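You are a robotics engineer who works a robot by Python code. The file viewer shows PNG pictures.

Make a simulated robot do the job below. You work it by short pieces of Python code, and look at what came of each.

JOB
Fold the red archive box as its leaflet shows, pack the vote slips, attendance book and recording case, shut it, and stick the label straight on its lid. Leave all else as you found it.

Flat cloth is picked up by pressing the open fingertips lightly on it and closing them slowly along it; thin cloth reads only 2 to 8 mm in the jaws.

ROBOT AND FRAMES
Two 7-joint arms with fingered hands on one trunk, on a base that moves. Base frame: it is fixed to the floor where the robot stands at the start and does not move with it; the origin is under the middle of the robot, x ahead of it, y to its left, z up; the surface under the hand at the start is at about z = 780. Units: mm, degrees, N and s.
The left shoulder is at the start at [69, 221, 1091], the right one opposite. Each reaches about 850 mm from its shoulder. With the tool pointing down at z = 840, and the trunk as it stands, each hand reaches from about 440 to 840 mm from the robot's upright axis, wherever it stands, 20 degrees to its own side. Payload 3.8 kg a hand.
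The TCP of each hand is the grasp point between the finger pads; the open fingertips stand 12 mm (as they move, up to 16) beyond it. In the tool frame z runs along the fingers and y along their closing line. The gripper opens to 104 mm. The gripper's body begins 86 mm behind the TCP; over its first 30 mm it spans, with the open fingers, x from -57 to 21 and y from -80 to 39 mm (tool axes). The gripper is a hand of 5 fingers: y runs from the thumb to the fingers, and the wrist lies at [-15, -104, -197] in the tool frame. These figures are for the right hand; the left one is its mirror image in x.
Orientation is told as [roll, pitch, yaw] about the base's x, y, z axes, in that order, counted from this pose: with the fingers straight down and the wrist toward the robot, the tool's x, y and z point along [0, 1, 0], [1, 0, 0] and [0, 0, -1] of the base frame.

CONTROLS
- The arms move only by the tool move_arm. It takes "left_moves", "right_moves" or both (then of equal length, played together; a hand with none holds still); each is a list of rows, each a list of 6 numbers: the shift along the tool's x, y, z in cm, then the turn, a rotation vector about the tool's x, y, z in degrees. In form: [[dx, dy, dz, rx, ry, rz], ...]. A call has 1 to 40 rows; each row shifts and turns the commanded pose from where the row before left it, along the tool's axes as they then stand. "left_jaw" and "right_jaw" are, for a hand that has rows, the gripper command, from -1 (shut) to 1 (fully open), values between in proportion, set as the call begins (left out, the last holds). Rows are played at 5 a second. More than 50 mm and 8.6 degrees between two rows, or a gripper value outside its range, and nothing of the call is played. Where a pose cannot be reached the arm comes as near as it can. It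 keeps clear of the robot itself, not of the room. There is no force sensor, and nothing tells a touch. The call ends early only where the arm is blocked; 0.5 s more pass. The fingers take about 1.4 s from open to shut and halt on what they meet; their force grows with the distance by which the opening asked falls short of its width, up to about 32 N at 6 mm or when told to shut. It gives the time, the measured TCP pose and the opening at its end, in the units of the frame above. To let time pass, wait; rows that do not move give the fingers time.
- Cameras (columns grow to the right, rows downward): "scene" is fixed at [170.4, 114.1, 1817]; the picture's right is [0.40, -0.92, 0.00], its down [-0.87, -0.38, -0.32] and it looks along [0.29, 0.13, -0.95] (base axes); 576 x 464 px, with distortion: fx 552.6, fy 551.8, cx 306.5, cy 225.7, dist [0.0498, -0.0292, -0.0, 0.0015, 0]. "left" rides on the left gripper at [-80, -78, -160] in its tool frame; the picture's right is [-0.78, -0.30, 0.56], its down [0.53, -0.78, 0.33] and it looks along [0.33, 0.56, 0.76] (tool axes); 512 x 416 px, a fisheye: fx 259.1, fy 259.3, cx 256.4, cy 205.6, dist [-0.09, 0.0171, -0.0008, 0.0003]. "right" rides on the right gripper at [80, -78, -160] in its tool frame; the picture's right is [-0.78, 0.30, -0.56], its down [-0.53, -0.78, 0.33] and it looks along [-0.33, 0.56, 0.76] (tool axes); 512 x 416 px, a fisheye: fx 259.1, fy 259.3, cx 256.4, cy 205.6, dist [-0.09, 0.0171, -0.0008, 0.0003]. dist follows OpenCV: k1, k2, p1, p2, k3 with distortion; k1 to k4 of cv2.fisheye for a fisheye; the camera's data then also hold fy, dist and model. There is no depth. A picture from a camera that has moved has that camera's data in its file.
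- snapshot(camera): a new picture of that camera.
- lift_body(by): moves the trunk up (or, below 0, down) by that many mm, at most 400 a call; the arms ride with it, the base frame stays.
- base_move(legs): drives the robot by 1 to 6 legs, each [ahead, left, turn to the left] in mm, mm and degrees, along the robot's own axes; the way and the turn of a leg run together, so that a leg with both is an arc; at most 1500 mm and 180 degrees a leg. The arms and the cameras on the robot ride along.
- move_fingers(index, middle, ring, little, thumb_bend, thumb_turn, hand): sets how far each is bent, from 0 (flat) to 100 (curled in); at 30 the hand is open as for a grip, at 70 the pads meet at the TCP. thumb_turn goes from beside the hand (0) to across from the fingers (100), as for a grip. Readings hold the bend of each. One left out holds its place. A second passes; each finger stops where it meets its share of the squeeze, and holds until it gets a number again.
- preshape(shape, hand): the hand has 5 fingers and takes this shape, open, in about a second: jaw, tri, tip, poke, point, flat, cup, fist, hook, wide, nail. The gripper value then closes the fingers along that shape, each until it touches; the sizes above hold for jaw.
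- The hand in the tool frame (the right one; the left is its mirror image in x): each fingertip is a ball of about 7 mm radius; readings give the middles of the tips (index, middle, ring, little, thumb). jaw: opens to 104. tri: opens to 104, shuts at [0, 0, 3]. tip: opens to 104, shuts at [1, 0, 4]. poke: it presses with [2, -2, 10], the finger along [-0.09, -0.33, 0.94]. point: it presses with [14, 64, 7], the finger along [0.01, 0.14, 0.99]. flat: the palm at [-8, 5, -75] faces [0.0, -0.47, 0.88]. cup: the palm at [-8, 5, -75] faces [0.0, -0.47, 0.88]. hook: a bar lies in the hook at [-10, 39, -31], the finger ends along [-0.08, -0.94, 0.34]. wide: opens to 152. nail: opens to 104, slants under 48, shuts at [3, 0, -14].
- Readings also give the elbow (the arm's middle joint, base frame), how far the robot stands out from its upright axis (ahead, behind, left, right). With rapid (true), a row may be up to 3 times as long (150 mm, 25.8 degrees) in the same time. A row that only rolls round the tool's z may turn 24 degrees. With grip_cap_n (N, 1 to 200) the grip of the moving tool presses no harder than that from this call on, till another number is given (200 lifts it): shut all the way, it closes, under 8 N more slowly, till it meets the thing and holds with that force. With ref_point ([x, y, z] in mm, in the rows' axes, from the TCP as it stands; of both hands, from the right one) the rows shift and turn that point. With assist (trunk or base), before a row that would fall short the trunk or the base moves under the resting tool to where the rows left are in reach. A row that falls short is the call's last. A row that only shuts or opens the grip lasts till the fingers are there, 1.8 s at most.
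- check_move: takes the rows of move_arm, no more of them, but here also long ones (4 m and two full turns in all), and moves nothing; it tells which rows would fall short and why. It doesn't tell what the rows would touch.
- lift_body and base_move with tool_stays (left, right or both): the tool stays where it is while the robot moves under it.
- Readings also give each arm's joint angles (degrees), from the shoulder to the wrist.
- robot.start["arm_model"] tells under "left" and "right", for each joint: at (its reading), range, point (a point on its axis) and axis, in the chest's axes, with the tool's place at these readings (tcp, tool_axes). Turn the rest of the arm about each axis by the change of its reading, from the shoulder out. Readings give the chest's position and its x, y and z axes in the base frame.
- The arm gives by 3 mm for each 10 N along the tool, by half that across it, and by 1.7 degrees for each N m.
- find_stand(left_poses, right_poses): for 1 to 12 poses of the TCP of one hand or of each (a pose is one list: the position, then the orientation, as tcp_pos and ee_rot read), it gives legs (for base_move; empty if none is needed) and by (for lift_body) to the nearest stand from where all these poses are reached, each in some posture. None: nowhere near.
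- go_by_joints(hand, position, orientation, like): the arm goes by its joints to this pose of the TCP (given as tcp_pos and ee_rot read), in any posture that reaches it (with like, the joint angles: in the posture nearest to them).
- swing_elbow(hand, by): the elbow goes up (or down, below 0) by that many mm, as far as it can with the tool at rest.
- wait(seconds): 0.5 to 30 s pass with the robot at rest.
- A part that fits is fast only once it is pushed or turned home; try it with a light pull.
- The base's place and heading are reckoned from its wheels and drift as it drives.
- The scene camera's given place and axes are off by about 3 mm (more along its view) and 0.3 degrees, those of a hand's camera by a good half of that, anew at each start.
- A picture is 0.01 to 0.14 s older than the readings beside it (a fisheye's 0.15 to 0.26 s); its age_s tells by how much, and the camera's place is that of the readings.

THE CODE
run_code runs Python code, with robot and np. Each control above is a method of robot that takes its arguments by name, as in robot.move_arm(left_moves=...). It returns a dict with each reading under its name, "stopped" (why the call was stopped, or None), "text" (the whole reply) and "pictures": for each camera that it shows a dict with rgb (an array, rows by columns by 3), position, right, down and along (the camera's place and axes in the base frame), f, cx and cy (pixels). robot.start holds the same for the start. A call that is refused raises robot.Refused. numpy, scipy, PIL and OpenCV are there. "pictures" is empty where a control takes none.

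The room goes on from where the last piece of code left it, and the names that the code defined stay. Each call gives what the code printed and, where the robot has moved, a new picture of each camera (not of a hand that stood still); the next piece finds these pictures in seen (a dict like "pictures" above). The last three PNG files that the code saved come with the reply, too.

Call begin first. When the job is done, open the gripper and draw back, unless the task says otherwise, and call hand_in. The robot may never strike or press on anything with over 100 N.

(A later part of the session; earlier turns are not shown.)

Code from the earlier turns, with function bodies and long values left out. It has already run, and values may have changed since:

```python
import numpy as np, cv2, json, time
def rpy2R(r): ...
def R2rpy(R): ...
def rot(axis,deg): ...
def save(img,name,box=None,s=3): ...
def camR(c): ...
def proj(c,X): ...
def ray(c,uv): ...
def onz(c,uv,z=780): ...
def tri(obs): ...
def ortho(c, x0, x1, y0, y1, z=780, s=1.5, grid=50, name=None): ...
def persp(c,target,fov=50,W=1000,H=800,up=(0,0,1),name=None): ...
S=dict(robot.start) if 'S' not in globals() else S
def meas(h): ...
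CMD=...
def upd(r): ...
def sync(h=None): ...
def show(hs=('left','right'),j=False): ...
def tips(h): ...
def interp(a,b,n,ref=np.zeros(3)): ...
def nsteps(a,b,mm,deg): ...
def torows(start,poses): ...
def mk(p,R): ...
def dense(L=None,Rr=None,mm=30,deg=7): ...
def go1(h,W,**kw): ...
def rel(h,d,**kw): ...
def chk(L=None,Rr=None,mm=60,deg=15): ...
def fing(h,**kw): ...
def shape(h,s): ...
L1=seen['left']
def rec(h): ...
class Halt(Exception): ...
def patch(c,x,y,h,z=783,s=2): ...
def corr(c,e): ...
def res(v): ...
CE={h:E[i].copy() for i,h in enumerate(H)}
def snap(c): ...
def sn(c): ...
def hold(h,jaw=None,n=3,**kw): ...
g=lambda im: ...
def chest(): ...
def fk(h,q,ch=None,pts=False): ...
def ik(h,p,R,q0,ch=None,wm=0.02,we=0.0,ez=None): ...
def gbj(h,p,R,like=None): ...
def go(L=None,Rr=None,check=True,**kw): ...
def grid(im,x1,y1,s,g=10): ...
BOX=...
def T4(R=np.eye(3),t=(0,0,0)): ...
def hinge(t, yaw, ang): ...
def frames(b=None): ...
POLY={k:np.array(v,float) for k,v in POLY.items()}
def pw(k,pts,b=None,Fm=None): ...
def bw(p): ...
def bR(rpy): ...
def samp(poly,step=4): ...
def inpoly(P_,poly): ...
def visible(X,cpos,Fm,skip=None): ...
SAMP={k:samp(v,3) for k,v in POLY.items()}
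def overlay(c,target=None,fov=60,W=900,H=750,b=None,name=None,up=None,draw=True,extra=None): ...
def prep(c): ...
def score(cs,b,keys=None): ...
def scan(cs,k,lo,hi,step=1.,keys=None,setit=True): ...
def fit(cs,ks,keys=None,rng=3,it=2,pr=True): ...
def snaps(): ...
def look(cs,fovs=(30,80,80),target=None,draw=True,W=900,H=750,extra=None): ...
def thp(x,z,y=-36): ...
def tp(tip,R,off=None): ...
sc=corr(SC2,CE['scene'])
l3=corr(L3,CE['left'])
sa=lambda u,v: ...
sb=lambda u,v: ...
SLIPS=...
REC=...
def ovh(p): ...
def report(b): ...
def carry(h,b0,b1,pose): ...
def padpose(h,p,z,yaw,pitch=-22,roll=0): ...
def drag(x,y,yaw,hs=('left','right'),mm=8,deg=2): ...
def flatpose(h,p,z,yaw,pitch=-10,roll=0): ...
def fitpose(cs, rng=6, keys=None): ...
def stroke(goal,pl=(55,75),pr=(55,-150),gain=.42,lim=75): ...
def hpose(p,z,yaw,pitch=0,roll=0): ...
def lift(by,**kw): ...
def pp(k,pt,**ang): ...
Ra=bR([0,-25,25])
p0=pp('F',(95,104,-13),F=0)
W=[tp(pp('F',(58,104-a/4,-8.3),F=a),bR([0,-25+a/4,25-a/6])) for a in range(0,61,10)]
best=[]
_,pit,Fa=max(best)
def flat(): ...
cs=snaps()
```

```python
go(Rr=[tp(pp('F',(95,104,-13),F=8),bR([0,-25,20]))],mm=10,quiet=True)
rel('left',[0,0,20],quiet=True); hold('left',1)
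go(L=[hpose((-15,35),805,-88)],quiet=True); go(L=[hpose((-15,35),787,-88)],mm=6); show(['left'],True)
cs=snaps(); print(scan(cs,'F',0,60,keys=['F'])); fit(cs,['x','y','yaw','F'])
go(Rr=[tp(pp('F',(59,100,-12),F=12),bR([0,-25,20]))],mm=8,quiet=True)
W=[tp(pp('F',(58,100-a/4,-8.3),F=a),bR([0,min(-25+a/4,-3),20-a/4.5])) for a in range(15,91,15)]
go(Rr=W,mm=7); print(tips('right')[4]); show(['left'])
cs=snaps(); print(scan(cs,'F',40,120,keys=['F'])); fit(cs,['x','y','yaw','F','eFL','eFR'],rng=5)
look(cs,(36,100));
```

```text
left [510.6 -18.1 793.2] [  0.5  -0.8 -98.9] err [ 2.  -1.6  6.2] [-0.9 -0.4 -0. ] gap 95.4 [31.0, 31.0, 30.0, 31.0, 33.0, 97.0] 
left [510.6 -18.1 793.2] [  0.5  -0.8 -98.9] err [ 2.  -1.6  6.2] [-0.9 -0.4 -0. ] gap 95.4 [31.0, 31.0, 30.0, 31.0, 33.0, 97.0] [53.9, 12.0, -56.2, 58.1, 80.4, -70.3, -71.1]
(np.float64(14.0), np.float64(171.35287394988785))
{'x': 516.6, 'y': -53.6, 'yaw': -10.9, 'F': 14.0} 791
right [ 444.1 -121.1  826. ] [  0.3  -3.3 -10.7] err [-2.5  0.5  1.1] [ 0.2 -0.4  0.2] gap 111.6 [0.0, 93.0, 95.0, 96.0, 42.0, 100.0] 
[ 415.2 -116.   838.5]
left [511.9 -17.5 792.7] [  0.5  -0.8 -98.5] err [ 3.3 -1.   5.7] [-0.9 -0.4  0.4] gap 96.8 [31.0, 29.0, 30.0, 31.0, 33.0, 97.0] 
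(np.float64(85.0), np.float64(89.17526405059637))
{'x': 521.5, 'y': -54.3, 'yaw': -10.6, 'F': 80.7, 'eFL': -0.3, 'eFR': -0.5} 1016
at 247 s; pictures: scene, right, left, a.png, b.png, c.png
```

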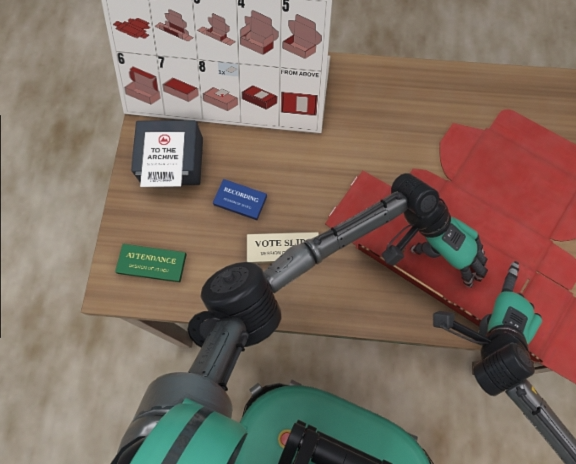

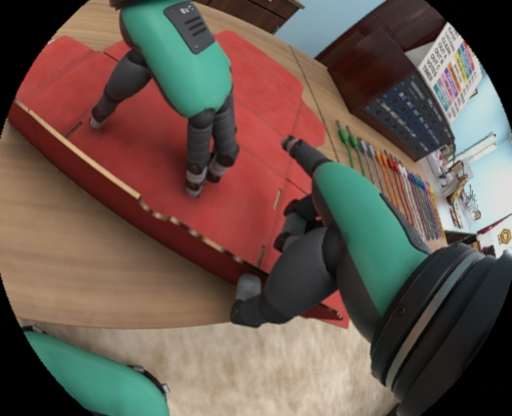

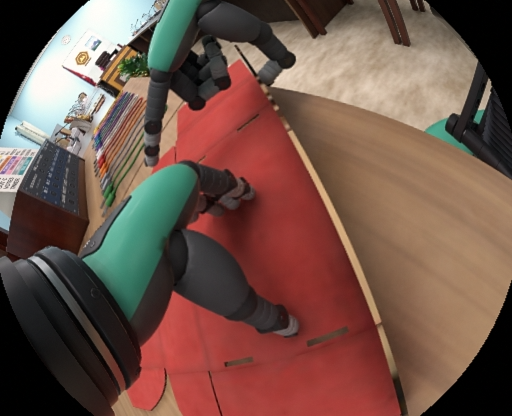

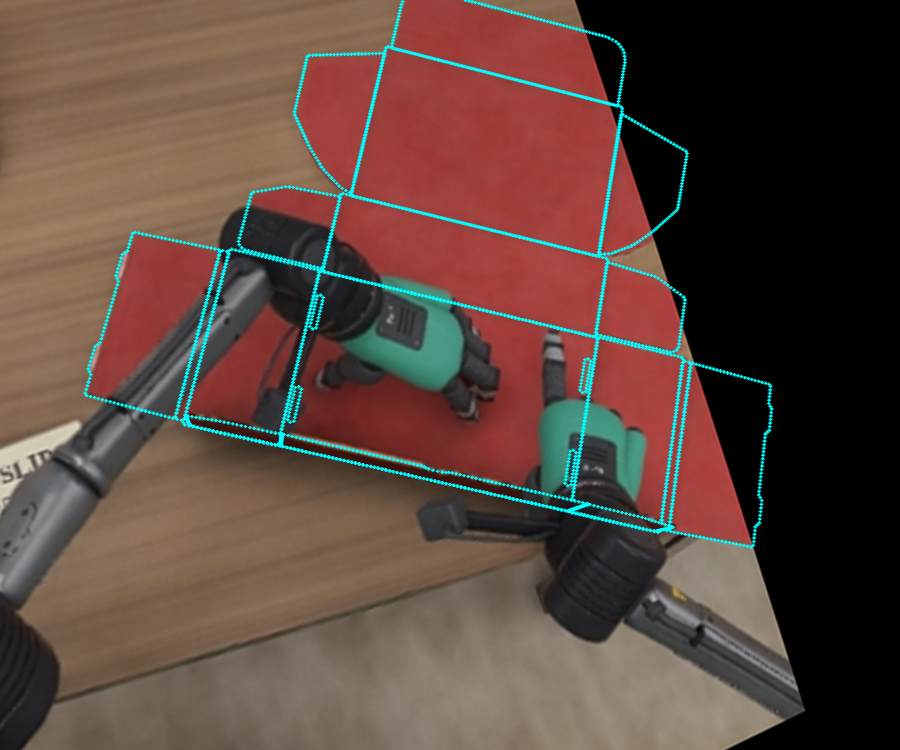

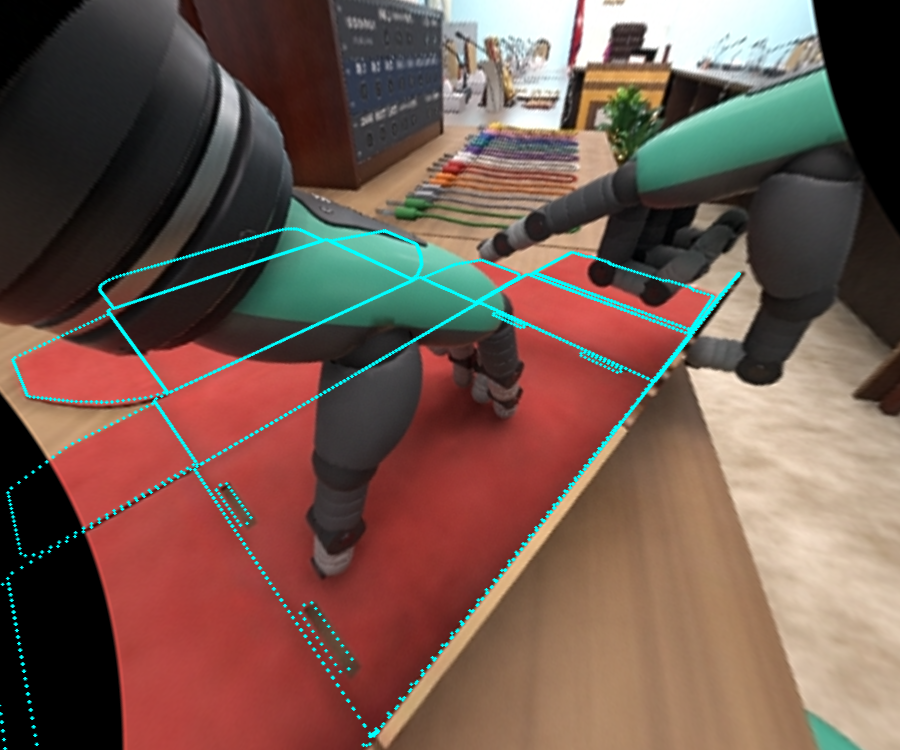

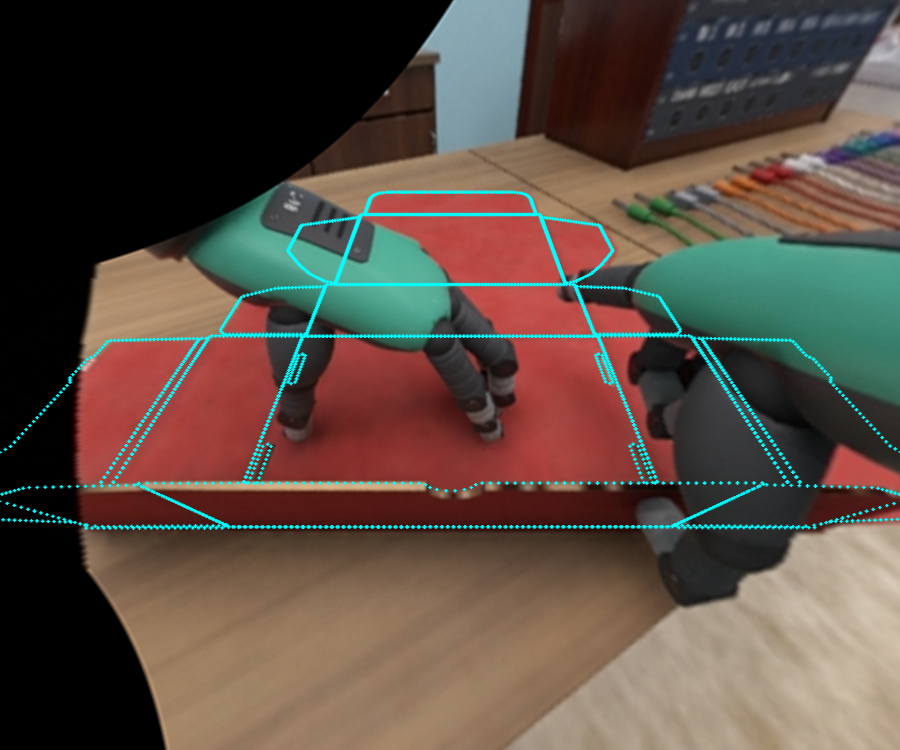

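```python
W=[tp(pp('F',(58,78,-9.5),F=a),bR([0,-2,0])) for a in (90,100,110)]
go(Rr=W,mm=6); print(tips('right')[4]); show(['left'])
cs=snaps(); print(scan(cs,'F',80,120,keys=['F'])); fit(cs,['x','y','yaw','F','eFL','eFR'],rng=5)
overlay(cs[1],fov=100,name='a.png')
go(Rr=[tp(pp('F',(58,78,-9.5),F=65),bR([0,-2,0]))],mm=8)
cs=snaps(); print(scan(cs,'F',60,120,keys=['F'])); fit(cs,['x','y','yaw','F','eFL','eFR'],rng=5)
overlay(cs[1],fov=100,name='b.png');overlay(cs[2],fov=100,name='c.png');
```

```text
right [ 469.8 -125.   825.2] [  0.1  -2.1 -10.6] err [-0.5  1.6  1. ] [ 0.1 -0.1  0. ] gap 111.5 [0.0, 93.0, 95.0, 96.0, 42.0, 99.0] 
[ 440.1 -118.8  838.4]
left [512.7 -20.  793.3] [  0.5  -1.  -98.6] err [ 4.1 -3.5  6.3] [-1.1 -0.3  0.3] gap 95.1 [31.0, 30.0, 30.0, 31.0, 35.0, 97.0] 
(np.float64(106.0), np.float64(218.71200683650613))
{'x': 519.7, 'y': -54.9, 'yaw': -10.4, 'F': 107.7, 'eFL': -1.7, 'eFR': 0.1} 797
right [ 425.8 -121.3  816.1] [  0.1  -2.5 -10.2] err [ 0.3 -1.8  1.1] [ 0.  -0.5  0.2] gap 110.0 [0.0, 93.0, 95.0, 96.0, 44.0, 99.0] 
(np.float64(77.0), np.float64(217.51300458482535))
{'x': 520.2, 'y': -55.5, 'yaw': -10.4, 'F': 76.5, 'eFL': 0.0, 'eFR': -1.0} 898
at 254 s; pictures: scene, right, a.png, b.png, c.png
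```

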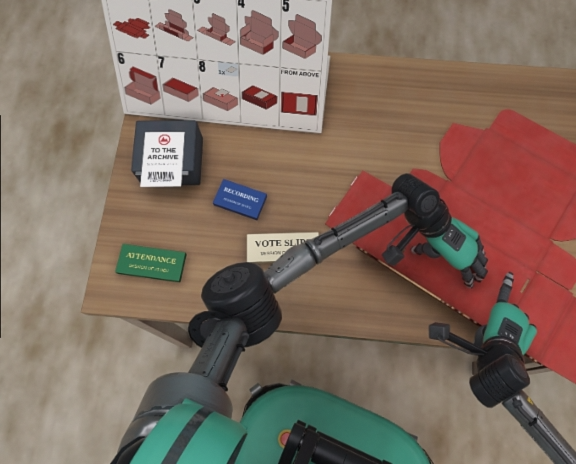

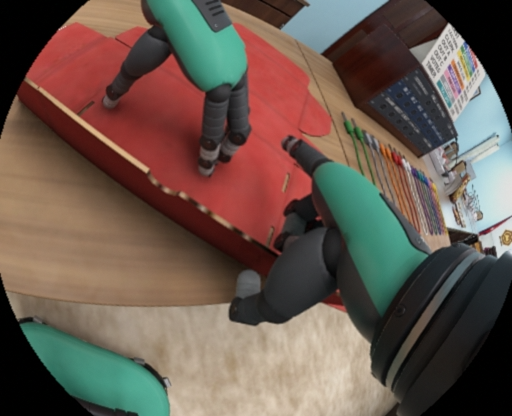

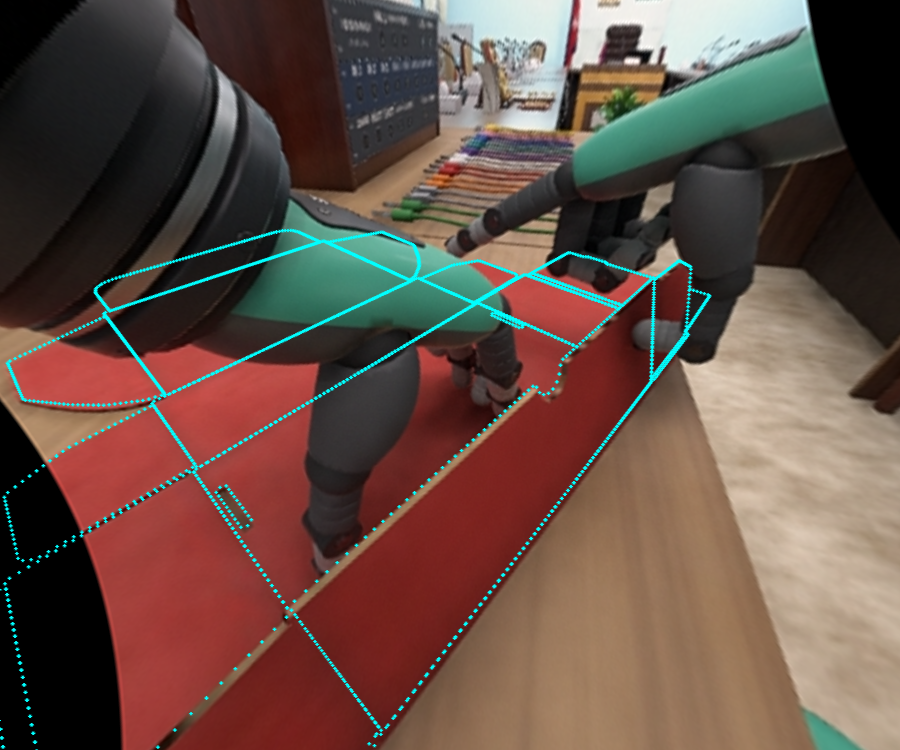

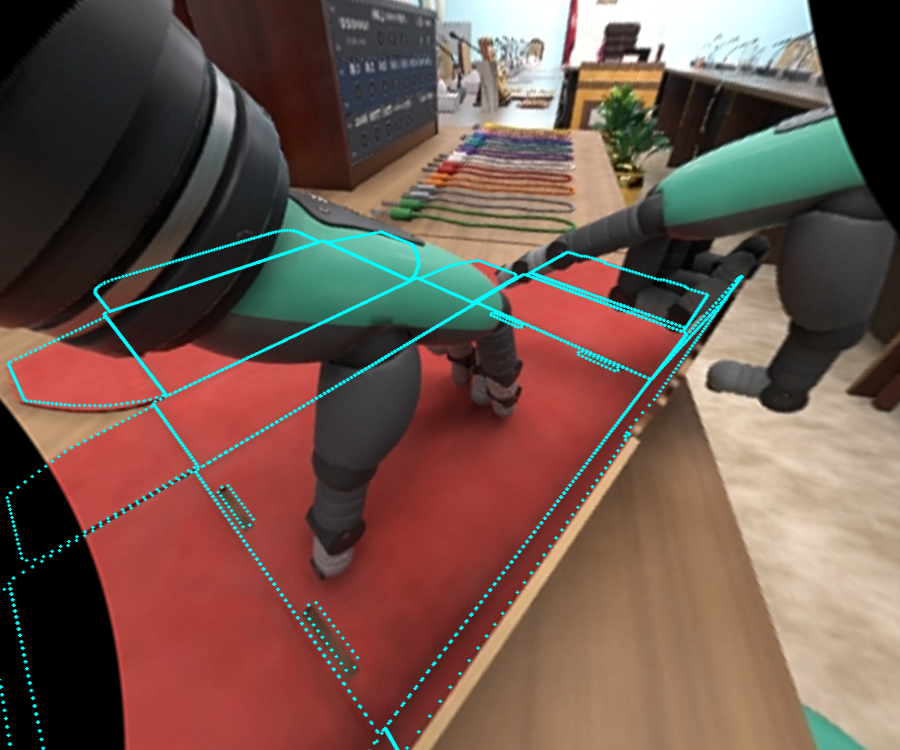

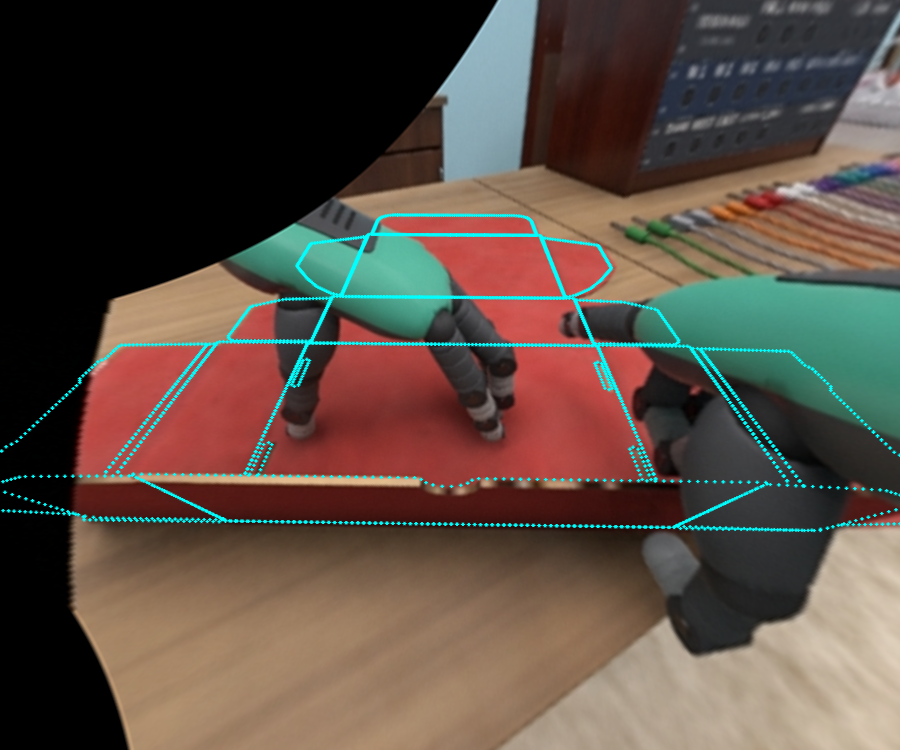

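```python
go(Rr=[tp(pp('F',(60,78,-9.5),F=76),bR([0,-2,0])),tp(pp('F',(100,78,-14),F=80),bR([0,-2,0]))],mm=8)
cs=snaps(); print(scan(cs,'F',60,120,keys=['F'])); fit(cs,['x','y','yaw','F','eFL','eFR'],rng=5)
overlay(cs[1],fov=100,name='b.png');
```

```text
right [ 428.9 -121.3  863.5] [  0.1  -2.5 -10.2] err [ 1.  -0.8  1. ] [ 0.  -0.5  0.2] gap 110.0 [0.0, 93.0, 95.0, 96.0, 44.0, 99.0] 
(np.float64(78.0), np.float64(196.73145832083355))
{'x': 519.8, 'y': -53.8, 'yaw': -10.6, 'F': 78.5, 'eFL': -0.0, 'eFR': -3.1} 903
at 259 s; pictures: scene, right, b.png
```

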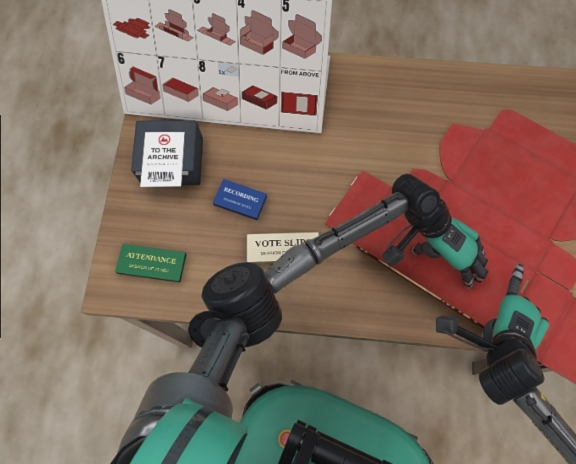

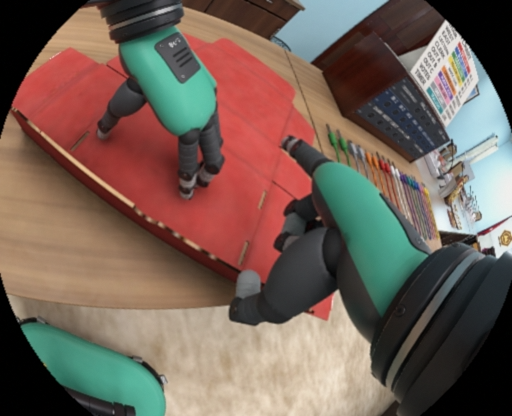

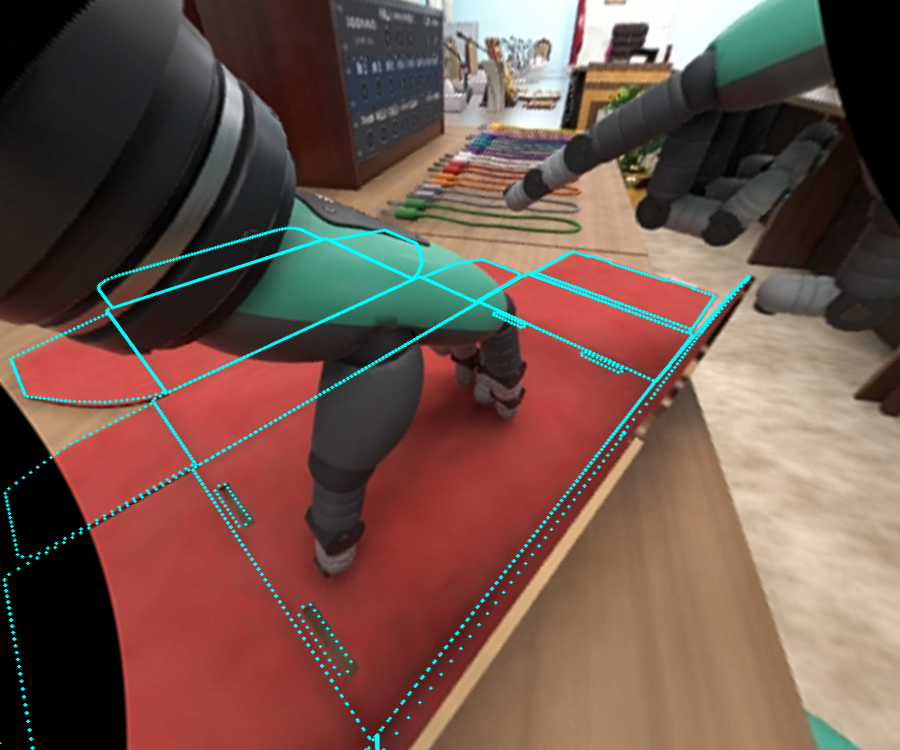

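```python
lib=r'''
def score(cs,b,keys=None):
    Fm=frames(b); tot=0
    ks=keys or list(POLY)
    X=[];X2=[]
    for k in ks:
        p,t=SAMP[k]; off=np.where(np.arange(len(p))%2,1.1,-1.1)
        X.append(pw(k,np.c_[p,off],Fm=Fm)); X2.append(pw(k,np.c_[p+t,off],Fm=Fm))
    X=np.vstack(X);X2=np.vstack(X2)
    for c in cs:
        g=prep(c); vis=visible(X,c['position'],Fm)
        if not vis.any(): continue
        u=proj(c,X[vis]); t=proj(c,X2[vis])-u; L=np.linalg.norm(t,axis=1)+1e-9; t/=L[:,None]
        G=cv2.remap(g,u[:,:1].astype(np.float32),u[:,1:].astype(np.float32),cv2.INTER_LINEAR)[:,0]
        e=np.hypot(G[:,0]*t[:,1]-G[:,2]*t[:,0],G[:,1]*t[:,1]-G[:,3]*t[:,0])
        tot+=np.sum((np.tanh(e/0.1)-0.15)*np.minimum(L,1.5))
    return tot
def visible(X,cpos,Fm,skip=None):
    vis=np.ones(len(X),bool)
    for k,M in Fm.items():
        if k==skip: continue
        Q=(X-M[:3,3])@M[:3,:3]; c=(cpos-M[:3,3])@M[:3,:3]
        m=(Q[:,2]*c[2]<0)&(np.abs(Q[:,2])>1.6)
        if m.any():
            t=Q[m,2]/(Q[m,2]-c[2]); H_=Q[m,:2]+(c[:2]-Q[m,:2])*t[:,None]
            idx=np.where(m)[0]; vis[idx[inpoly(H_,POLY[k])]]=False
    return vis
'''
open('lib6.py','w').write(lib); exec(lib)
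print(scan(cs,'F',60,120,keys=['F'])); fit(cs,['x','y','yaw','F','eFL','eFR'],rng=3)
rel('left',[0,0,20],quiet=True); hold('left',1)
go(L=[hpose((14,35),805,-88)],quiet=True); go(L=[hpose((14,35),787,-88)],mm=6)
Rv=bR([0,-2,0])
W=[tp(pp('F',(62,78,-13),F=75),Rv)]+[tp(pp('F',(60,78,-9.5),F=a),Rv) for a in (85,95,105,115,126)]
go(Rr=W,mm=6); print(tips('right')[4]); show(['left'])
cs=snaps(); print(scan(cs,'F',80,140,keys=['F'])); fit(cs,['x','y','yaw','F','eFL','eFR'],rng=5)
overlay(cs[1],fov=100,name='a.png')
W=[tp(pp('F',(60,78,-9.5),F=a),Rv) for a in (115,100,88)]+[tp(pp('F',(100,78,-14),F=86),Rv)]
go(Rr=W,mm=8)
cs=snaps(); print(scan(cs,'F',60,120,keys=['F'])); fit(cs,['x','y','yaw','F','eFL','eFR'],rng=5)
overlay(cs[1],fov=100,name='b.png');overlay(cs[2],fov=100,name='c.png');
```

```text
(np.float64(77.0), np.float64(182.4587494156338))
{'x': 519.9, 'y': -54.1, 'yaw': -10.5, 'F': 77.1, 'eFL': 0.6, 'eFR': -1.5} 744
left [541.5 -21.6 793.1] [  0.4  -1.  -98.5] err [1.4 0.6 6.1] [-1.  -0.2  0.1] gap 94.1 [31.0, 30.0, 30.0, 31.0, 35.0, 97.0] 
right [ 485.1 -129.4  821.2] [  0.2  -2.5 -10.2] err [-0.1  0.1  0.6] [ 0.1 -0.5  0.4] gap 111.2 [0.0, 93.0, 95.0, 96.0, 43.0, 100.0] 
[ 456.  -123.5  833.7]
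left [539.9 -23.8 791.8] [  0.7  -1.  -98.4] err [-0.2 -1.6  4.8] [-1.1 -0.5  0.2] gap 96.6 [31.0, 29.0, 30.0, 31.0, 34.0, 97.0] 
(np.float64(124.0), np.float64(257.10744045403715))
{'x': 520.4, 'y': -56.5, 'yaw': -9.8, 'F': 124.0, 'eFL': -1.8, 'eFR': -0.6} 972
right [ 438.8 -123.6  867.8] [  0.2  -2.5 -10.2] err [0.1 0.8 2.6] [ 0.1 -0.5  0.4] gap 110.3 [0.0, 93.0, 95.0, 96.0, 44.0, 99.0] 
(np.float64(88.0), np.float64(227.76478523662934))
{'x': 521.1, 'y': -54.7, 'yaw': -10.0, 'F': 89.1, 'eFL': 0.2, 'eFR': -4.0} 922
at 272 s; pictures: scene, right, left, a.png, b.png, c.png
```

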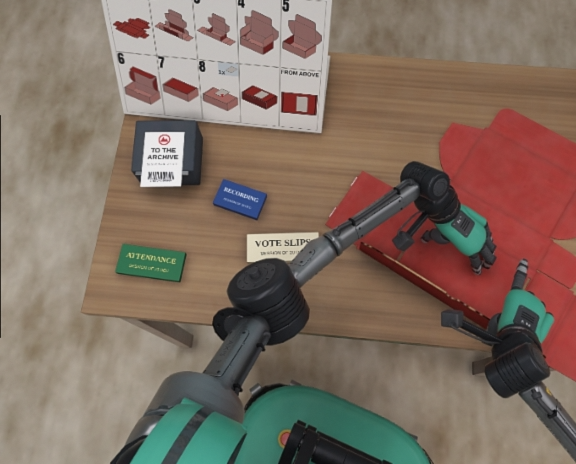

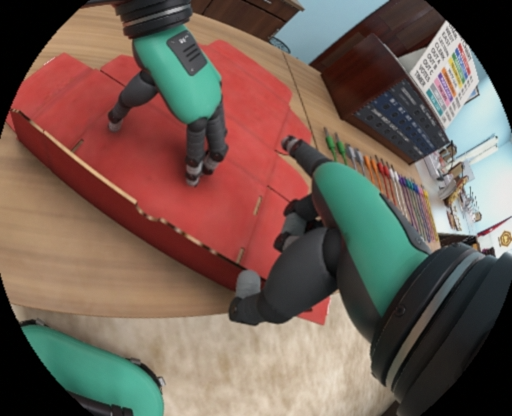

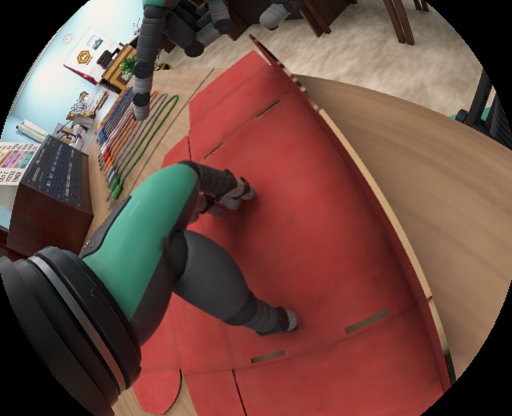

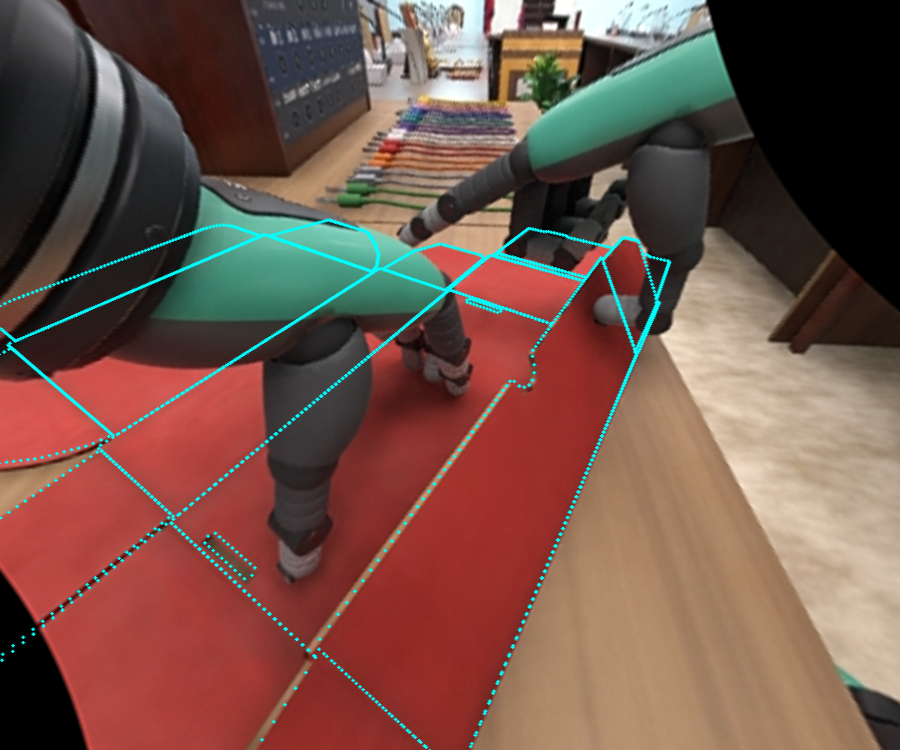

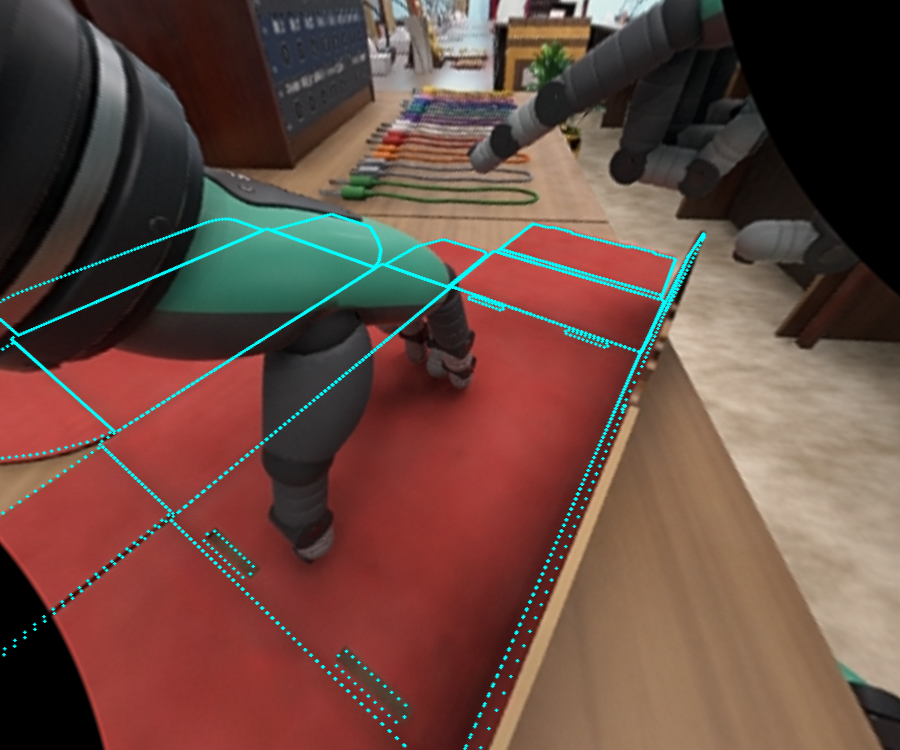

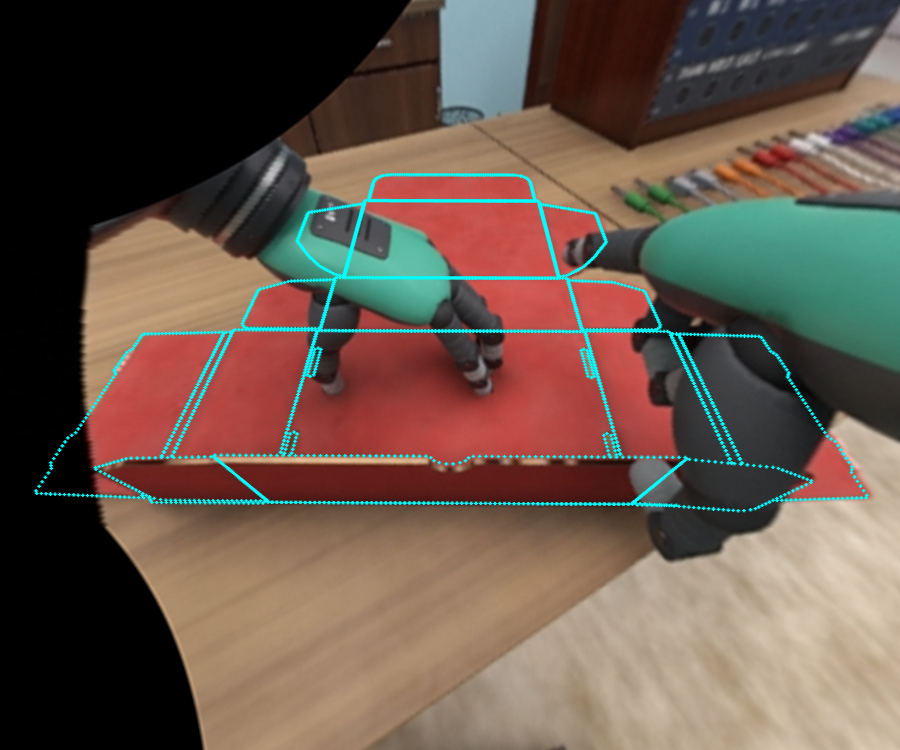

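```python
lib=r'''
def prep(c):
    if '_g' not in c:
        im=cv2.GaussianBlur(c['rgb'].astype(np.float32),(0,0),0.7); lg=np.log(im+12)
        red=((im[...,0]>1.75*im[...,1])&(im[...,0]>1.6*im[...,2])&(im[...,0]>45)).astype(np.uint8)
        near=cv2.dilate(red,np.ones((7,7),np.uint8)).astype(np.float32)
        ch=np.dstack([lg[...,0]*1.5,lg[...,0]-lg[...,1]])
        c['_g']=np.dstack([cv2.Sobel(ch,cv2.CV_32F,1,0),cv2.Sobel(ch,cv2.CV_32F,0,1)])/8*near[...,None]; c['_red']=red
    return c['_g']
MCP=np.array([[8,33,-78],[-11,34,-82],[-29,31,-81],[-46,24,-82.]]); FLEN=[(45,26,14),(50,29,16),(47,28,15),(36,22,14)]
def seg(a,b,r0,r1,lab,step=8):
    a=np.array(a,float);b=np.array(b,float); n=max(2,int(np.linalg.norm(b-a)/step)+1)
    return [(a+(b-a)*t,r0+(r1-r0)*t,lab) for t in np.linspace(0,1,n)]
def handmodel(h,ft=None):
    ft=np.array(S[h+'_fingertips'] if ft is None else ft,float); m=np.array([-1,1,1]) if h=='left' else np.ones(3); ft=ft*m; out=[]
    for i,nm in enumerate(('index','middle','ring','little')):
        L=FLEN[i]; d=ft[i,1:]-MCP[i,1:]; D=np.linalg.norm(d)
        ks=np.radians(np.arange(0,115,1.)); Z=L[0]+L[1]*np.exp(1j*ks)+L[2]*np.exp(1j*1.75*ks); j=np.argmin(np.abs(np.abs(Z)-D)); k=ks[j]
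        a=np.angle(d[0]+1j*d[1])-np.angle(Z[j]); sc=D/np.abs(Z[j])
        p1=L[0]*np.exp(1j*a)*sc; p2=p1+L[1]*np.exp(1j*(a+k))*sc
        J=[MCP[i]]+[np.array([MCP[i,0]+(ft[i,0]-MCP[i,0])*f,MCP[i,1]+p.real,MCP[i,2]+p.imag]) for p,f in ((p1,.5),(p2,.8))]+[ft[i]]
        out+=seg(J[0],J[1],10,9,nm)+seg(J[1],J[2],9,8,nm)+seg(J[2],J[3],8,7,nm+'tip')[1:]
    b=np.array([5,-25,-108.]); d=ft[4]-b; D=np.linalg.norm(d); u=d/D; o=np.array([.25,-1,0.]); o-=u*(o@u); o/=np.linalg.norm(o)
    hh=np.sqrt(max(0,118**2-D*D))*.42
    j1=b+d*.47+o*hh*.9; j2=b+d*(.8 if D>108 else .86)+o*hh*.9
    out+=seg(b,j1,19,12,'thumb')+seg(j1,j2,11,9,'thumb')+seg(j2,ft[4],9,7,'thumbtip')[1:]
    for x in (8,-10,-28,-44): out+=seg((x,28,-84),(x*.8-3,-35,-135),13,20,'palm',12)
    out+=seg((-15,-52,-152),(-15,-80,-176),38,38,'wrist',14)+[(np.array([-15,-104,-197.]),58,'wrist')]
    out+=seg((20,-72,-168),(80,-80,-166),9,9,'stalk',15)+[(np.array([84,-84,-168.]),22,'cam')]
    return np.array([o[0] for o in out])*m,np.array([o[1] for o in out]),np.array([o[2] for o in out])
def polydist(Q,poly):
    d=np.full(len(Q),1e9)
    for a,b in zip(poly,np.roll(poly,-1,0)):
        t=np.clip((Q[:,:2]-a)@(b-a)/((b-a)@(b-a)),0,1); d=np.minimum(d,np.linalg.norm(Q[:,:2]-a-t[:,None]*(b-a),axis=1))
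    d[inpoly(Q[:,:2],poly)]=0
    return np.hypot(d,Q[:,2])
LEAF=T4(np.array([[0,0,0],[0,0,0],[0,0,0.]]))
def clear(h,pose=None,b=None,other=None,ft=None,oft=None,lim=12,pr=True,tag=''):
    pose=pose or CMD[h]; X,r,lab=handmodel(h,ft); X=X@pose[1].T+pose[0]; out={}
    def add(k,d):
        for l in set(lab):
            v=d[lab==l].min()
            if v<lim and (k not in out or True): out.setdefault(k,[]).append((round(float(v)),str(l)))
    for k,M in frames(b).items():
        if k in('rL','rR'): continue
        add(k,polydist((X-M[:3,3])@M[:3,:3],POLY[k])-r-1.2)
    add('table',np.where(ovh(X)<r,X[:,2]-r-779.5,99))
    for k,(M,poly) in OBST.items(): add(k,polydist((X-M[:3,3])@M[:3,:3],poly)-r-(15 if k=='leaflet' else 0))
    o='left' if h=='right' else 'right'; op=other or CMD[o]; Y,s,l2=handmodel(o,oft); Y=Y@op[1].T+op[0]
    add('other',(np.linalg.norm(X[:,None]-Y[None],axis=2)-s[None]).min(1)-r-10)
    out={k:sorted(v)[:3] for k,v in out.items()}
    if pr: print(tag,h[0],' | '.join(k+':'+','.join('%s %d'%(l,d) for d,l in v) for k,v in out.items()))
    return out
'''
open('lib7.py','w').write(lib); exec(lib)
# leaflet plane from two pictures
l1=corr(L1,CE['left'])
bl=onz(sc,(124,114),780); br=onz(sc,(322,133),780); tr,er=tri([(l1,(220,14)),(l3,(392,32))]); print(bl,br,tr,er)
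ux=(bl-br)/np.linalg.norm(bl-br); uy=tr-br; uy-=ux*(uy@ux); Hh=np.linalg.norm(uy); uy/=Hh
OBST={'leaflet':(T4(np.c_[ux,uy,np.cross(ux,uy)],br),np.array([(0,0),(np.linalg.norm(bl-br),0),(np.linalg.norm(bl-br),Hh),(0,Hh)])),
 'slips':(T4(t=(0,0,800)),SLIPS[:,:2]),'rec':(T4(t=(0,0,802)),REC[:,:2]),
 'disp':(T4(t=(0,0,870)),np.array([(470,480),(590,520),(540,640),(410,590.)]))}
for c in cs: c.pop('_g',None)
print(scan(cs,'F',75,100,keys=['F'])); fit(cs,['x','y','yaw','F','eFL','eFR'],rng=3)
clear('left');clear('right')
go(L=[(CMD['left'][0]+[0,0,110],CMD['left'][1])],Rr=[(CMD['right'][0]+[60,-80,70],CMD['right'][1])],quiet=True)
go(L=[([540,100,1030],bR([0,0,-20]))],Rr=[([560,-260,1050],bR([0,0,30]))],lj=1,quiet=True)
lift(-110)
```

```text
[558.3 703.2 780. ] [684.6 303.7 780. ] [ 817.5  351.2 1043.7] [0.9, 1.2]
(np.float64(87.0), np.float64(256.55237252739846))
{'x': 520.7, 'y': -54.6, 'yaw': -10.0, 'F': 89.3, 'eFL': 0.7, 'eFR': -4.3} 1063
 l floor:middletip -6,indextip -5,thumbtip -4 | table:indextip -3,middletip -3,thumbtip -1
 r 
[28.5, 0.2, 1100.4] [0.9792, 0.0, -0.203] [-175.0, 281.0]
left [539.3 100.8 921.5] [ -0.1  -0.1 -30.1] err [0. 0. 0.] [0. 0. 0.] gap 96.5 [31.0, 30.0, 30.0, 31.0, 34.0, 97.0] [60.5, 35.1, -36.4, 112.6, 50.9, -89.3, 19.5]
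right [ 558.3 -262.1  943. ] [-0.3 -0.5 20.1] err [0. 0. 0.] [0. 0. 0.] gap 110.3 [0.0, 93.0, 95.0, 96.0, 44.0, 99.0] [54.2, 52.5, -22.1, 109.0, 61.1, -85.6, 11.8]
at 280 s; pictures: scene, right, left
```

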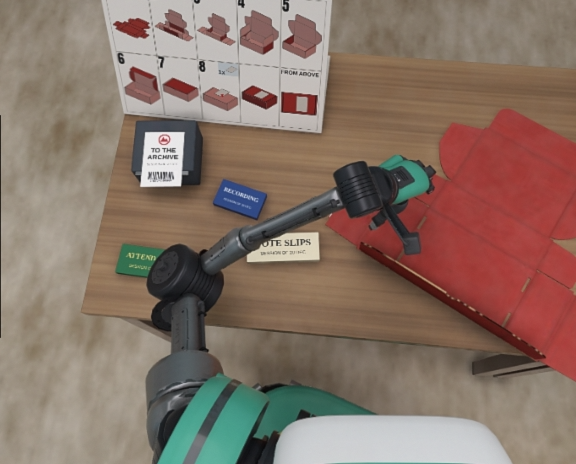

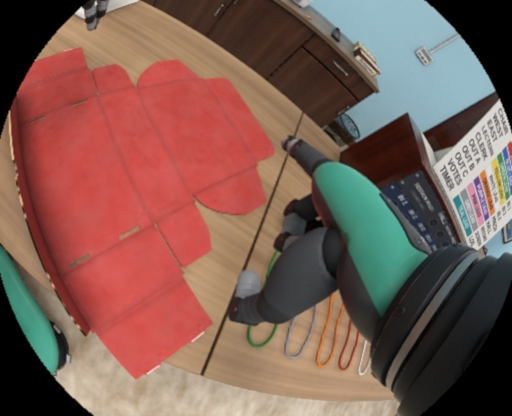

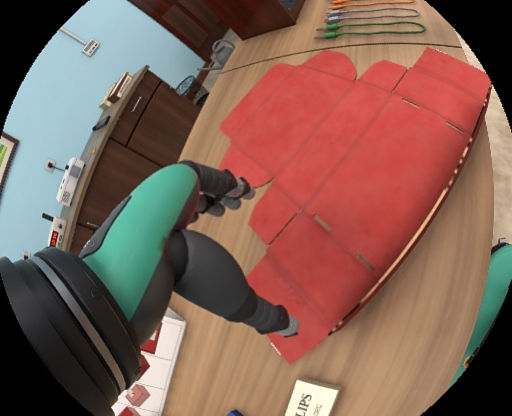

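```python
cs=snaps(); fit(cs,['x','y','yaw','F']); BOX['eFL']=BOX['eFR']=0; BOX['F']=87
def wallgrip(k,r,s,dz=0,tilt=0):
    q=pw(k,(r,s,0)); return (q+[0,0,dz],bR([0,tilt,0]))
go(L=[wallgrip('F',52,-45,60,-3)],lj=-0.2); go(L=[wallgrip('F',52,-45,0,-3)],mm=15); clear('left'); show(['left'],True)
hold('left',-1); print(S['left_finger_gap'],S['left_fingertips']); show(['left'])
cs=snaps(); fit(cs,['x','y','yaw','F'])
drag(535,-10,-10,hs=('left',),mm=8)
cs=snaps(); fitpose(cs,6); fit(cs,['x','y','yaw','F']); report(BOX); look(cs,(36,100));
```

```text
{'x': 521.1, 'y': -55.6, 'yaw': -9.9, 'F': 89.5} 1303
left [453.    0.7 892. ] [ 0.1 -3.3 -9.5] err [ 1.3 -1.5 -0.6] [ 0.  -0.3  0.4] gap 40.2 [56.0, 55.0, 53.0, 54.0, 56.0, 100.0] 
left [454.9   3.4 830.9] [ 0.1 -3.1 -9.6] err [ 3.2  1.2 -1.7] [ 0.1 -0.1  0.3] gap 43.2 [54.0, 54.0, 53.0, 54.0, 52.0, 100.0] 
 l 
left [454.9   3.4 830.9] [ 0.1 -3.1 -9.6] err [ 3.2  1.2 -1.7] [ 0.1 -0.1  0.3] gap 43.2 [54.0, 54.0, 53.0, 54.0, 52.0, 100.0] [50.9, 25.7, -57.5, 125.4, 16.1, -97.2, 56.3]
0.0 [[-6.3, 3.2, 3.3], [12.8, 3.3, 3.0], [27.4, 2.8, -1.0], [42.2, 1.9, -12.9], [0.3, -7.7, 1.7]]
left [454.7   3.  831.2] [ 0.  -3.3 -9.8] err [ 3.   0.8 -1.4] [-0.1 -0.3  0.1] gap 0.0 [71.0, 71.0, 71.0, 72.0, 68.0, 100.0] 
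{'x': 526.2, 'y': -49.6, 'yaw': -4.9, 'F': 86.8} 1233
left [467.   47.3 830.6] [ -0.1  -3.3 -14.7] err [ 1.6 -0.9 -2. ] [-0.2 -0.3  0.3] gap 0.0 [71.0, 71.0, 71.0, 72.0, 68.0, 100.0] 
{'x': 533.9, 'y': -13.2, 'yaw': -9.0} 1205
{'x': 533.6, 'y': -13.1, 'yaw': -9.0, 'F': 87.0} 1204
slips dist 22.0 min y -289.0 overhang wall [-48.8 -74.1 -52.1] side [ 13.6 -18.6] -17.0
at 292 s; pictures: scene, left, a.png, b.png, c.png
```

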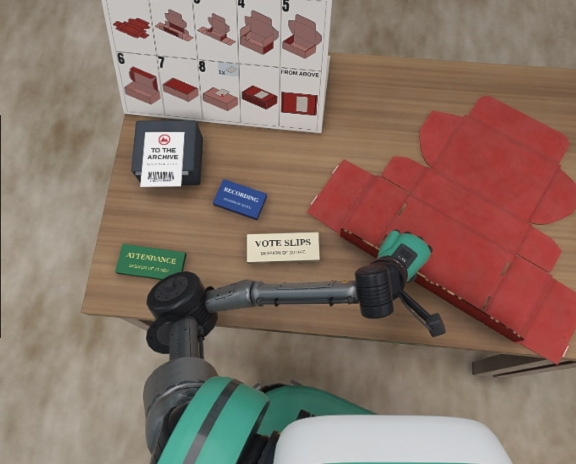

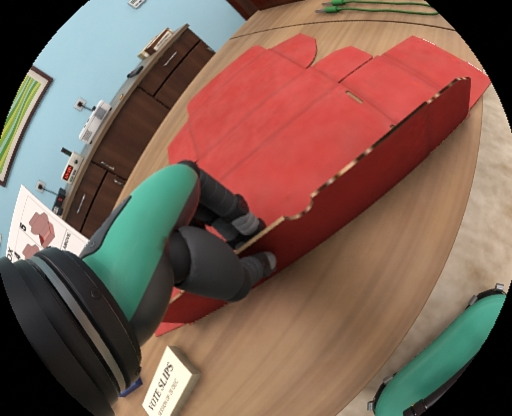

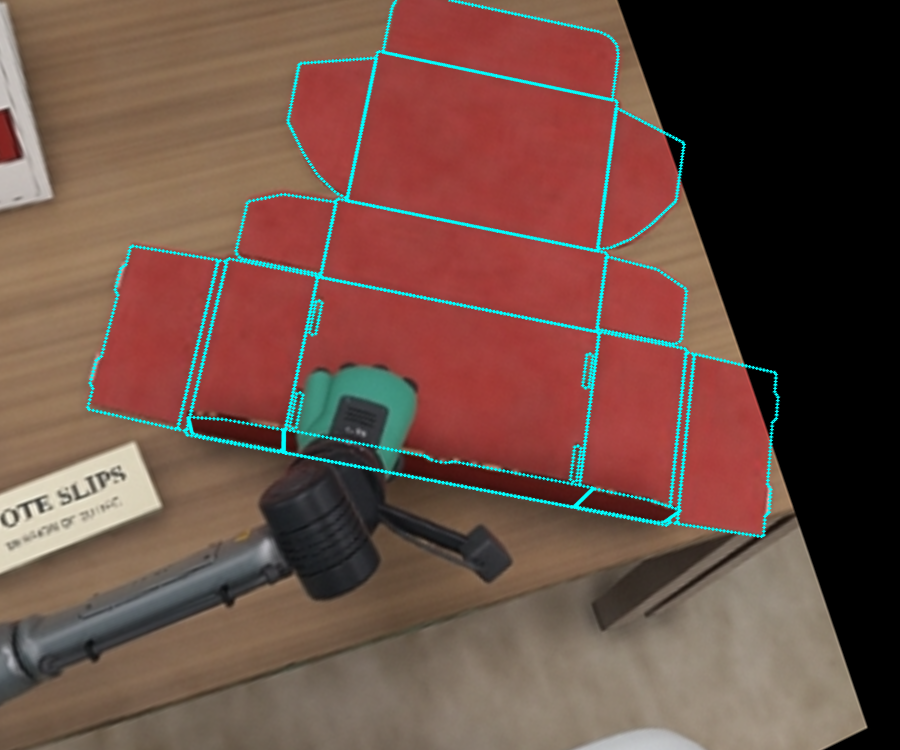

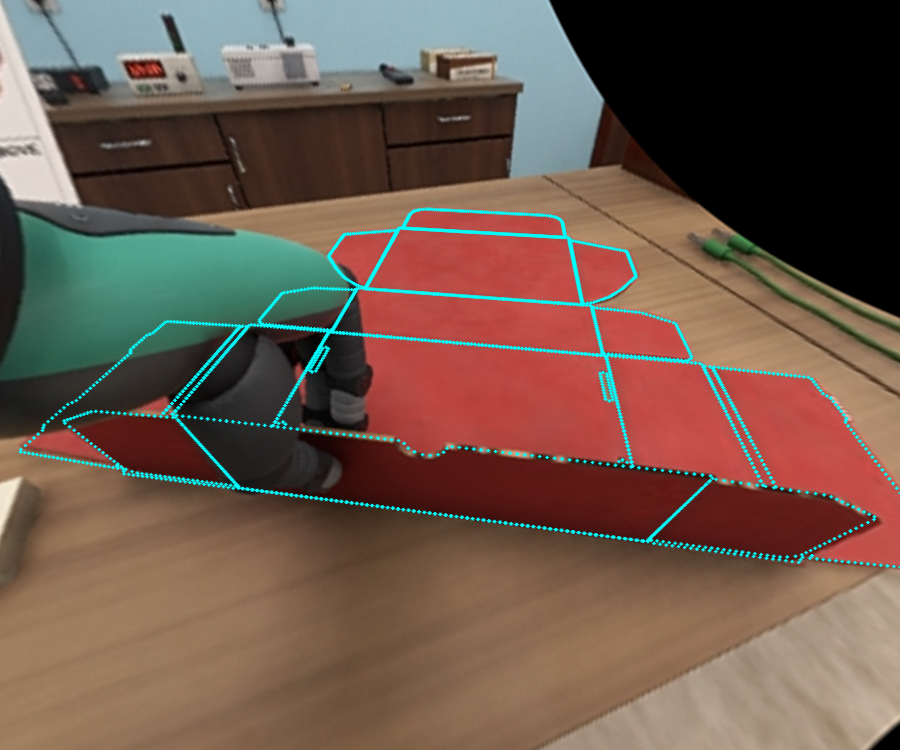

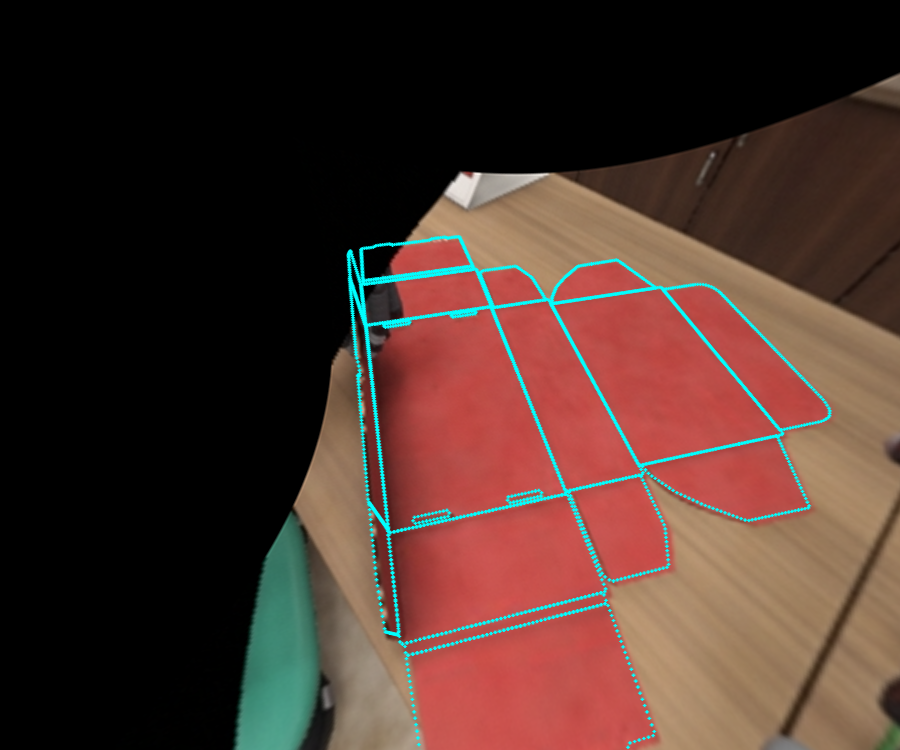

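```python
def about(pose,pt,axis,deg):
    Q=rot(axis,deg); return (np.array(pt)+Q@(pose[0]-pt),Q@pose[1])
def bdir(v): return rot([0,0,1],BOX['yaw'])@np.array(v,float)
def Rfn(f,n,ft=(0,.77,.64),nt=(0,-.64,.77)):
    f=np.array(f,float); f/=np.linalg.norm(f); n=np.array(n,float); n-=f*(n@f); n/=np.linalg.norm(n)
    ft=np.array(ft,float); ft/=np.linalg.norm(ft); nt=np.array(nt,float); nt-=ft*(nt@ft); nt/=np.linalg.norm(nt)
    return np.c_[f,n,np.cross(f,n)]@np.c_[ft,nt,np.cross(ft,nt)].T
B0=dict(BOX); G0=CMD['left']; cp=bw((-75.5,0,-1)); ax=bdir([0,1,0])
W=[about((G0[0]+[0,0,-2],G0[1]),cp,ax,-a) for a in (0,7,14,21,28)]
go(L=W,mm=5,deg=2.5); show(['left'],True)
cs=snaps()
def tilted(b0,a,**kw):
    Q=rot(rot([0,0,1],b0['yaw'])@np.array([0,1,0.]),-a); c=pw('floor',(-75.5,0,0),b0); p=c+Q@(pw('floor',(0,0,0),b0)-c)
    return {**b0,'x':p[0],'y':p[1],'z':p[2],'pitch':-a,**kw}
r=max((score(cs,tilted(B0,a,B=bb,lid=bb/2,F=87+28-a)),a,bb) for a in range(0,30,1) for bb in (0,-3,-6,-9,-12)); print(r)
BOX.update(tilted(B0,r[1],B=r[2],lid=r[2]/2,F=115-r[1]))
fit(cs,['x','y','z','yaw','pitch','roll','F','B','lid','SL','SR']); look(cs,(40,100));
```

```text
left [443.8  51.1 825.6] [  3.6 -31.3 -16.2] err [ 1.9 -0.8  1.6] [ 0.2 -0.5 -0.1] gap 0.0 [71.0, 71.0, 71.0, 72.0, 68.0, 100.0] 
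left [443.8  51.1 825.6] [  3.6 -31.3 -16.2] err [ 1.9 -0.8  1.6] [ 0.2 -0.5 -0.1] gap 0.0 [71.0, 71.0, 71.0, 72.0, 68.0, 100.0] [32.9, 47.3, -61.7, 140.2, -20.3, -69.7, 64.1]
(np.float64(671.6535500235602), 3, -3)
{'x': 534.8, 'y': -8.6, 'z': 782.0, 'yaw': -8.8, 'pitch': -1.9, 'roll': -0.2, 'F': 106.3, 'B': -3.1, 'lid': 1.1, 'SL': 0.0, 'SR': 0.1} 766
at 295 s; pictures: scene, left, a.png, b.png, c.png
```

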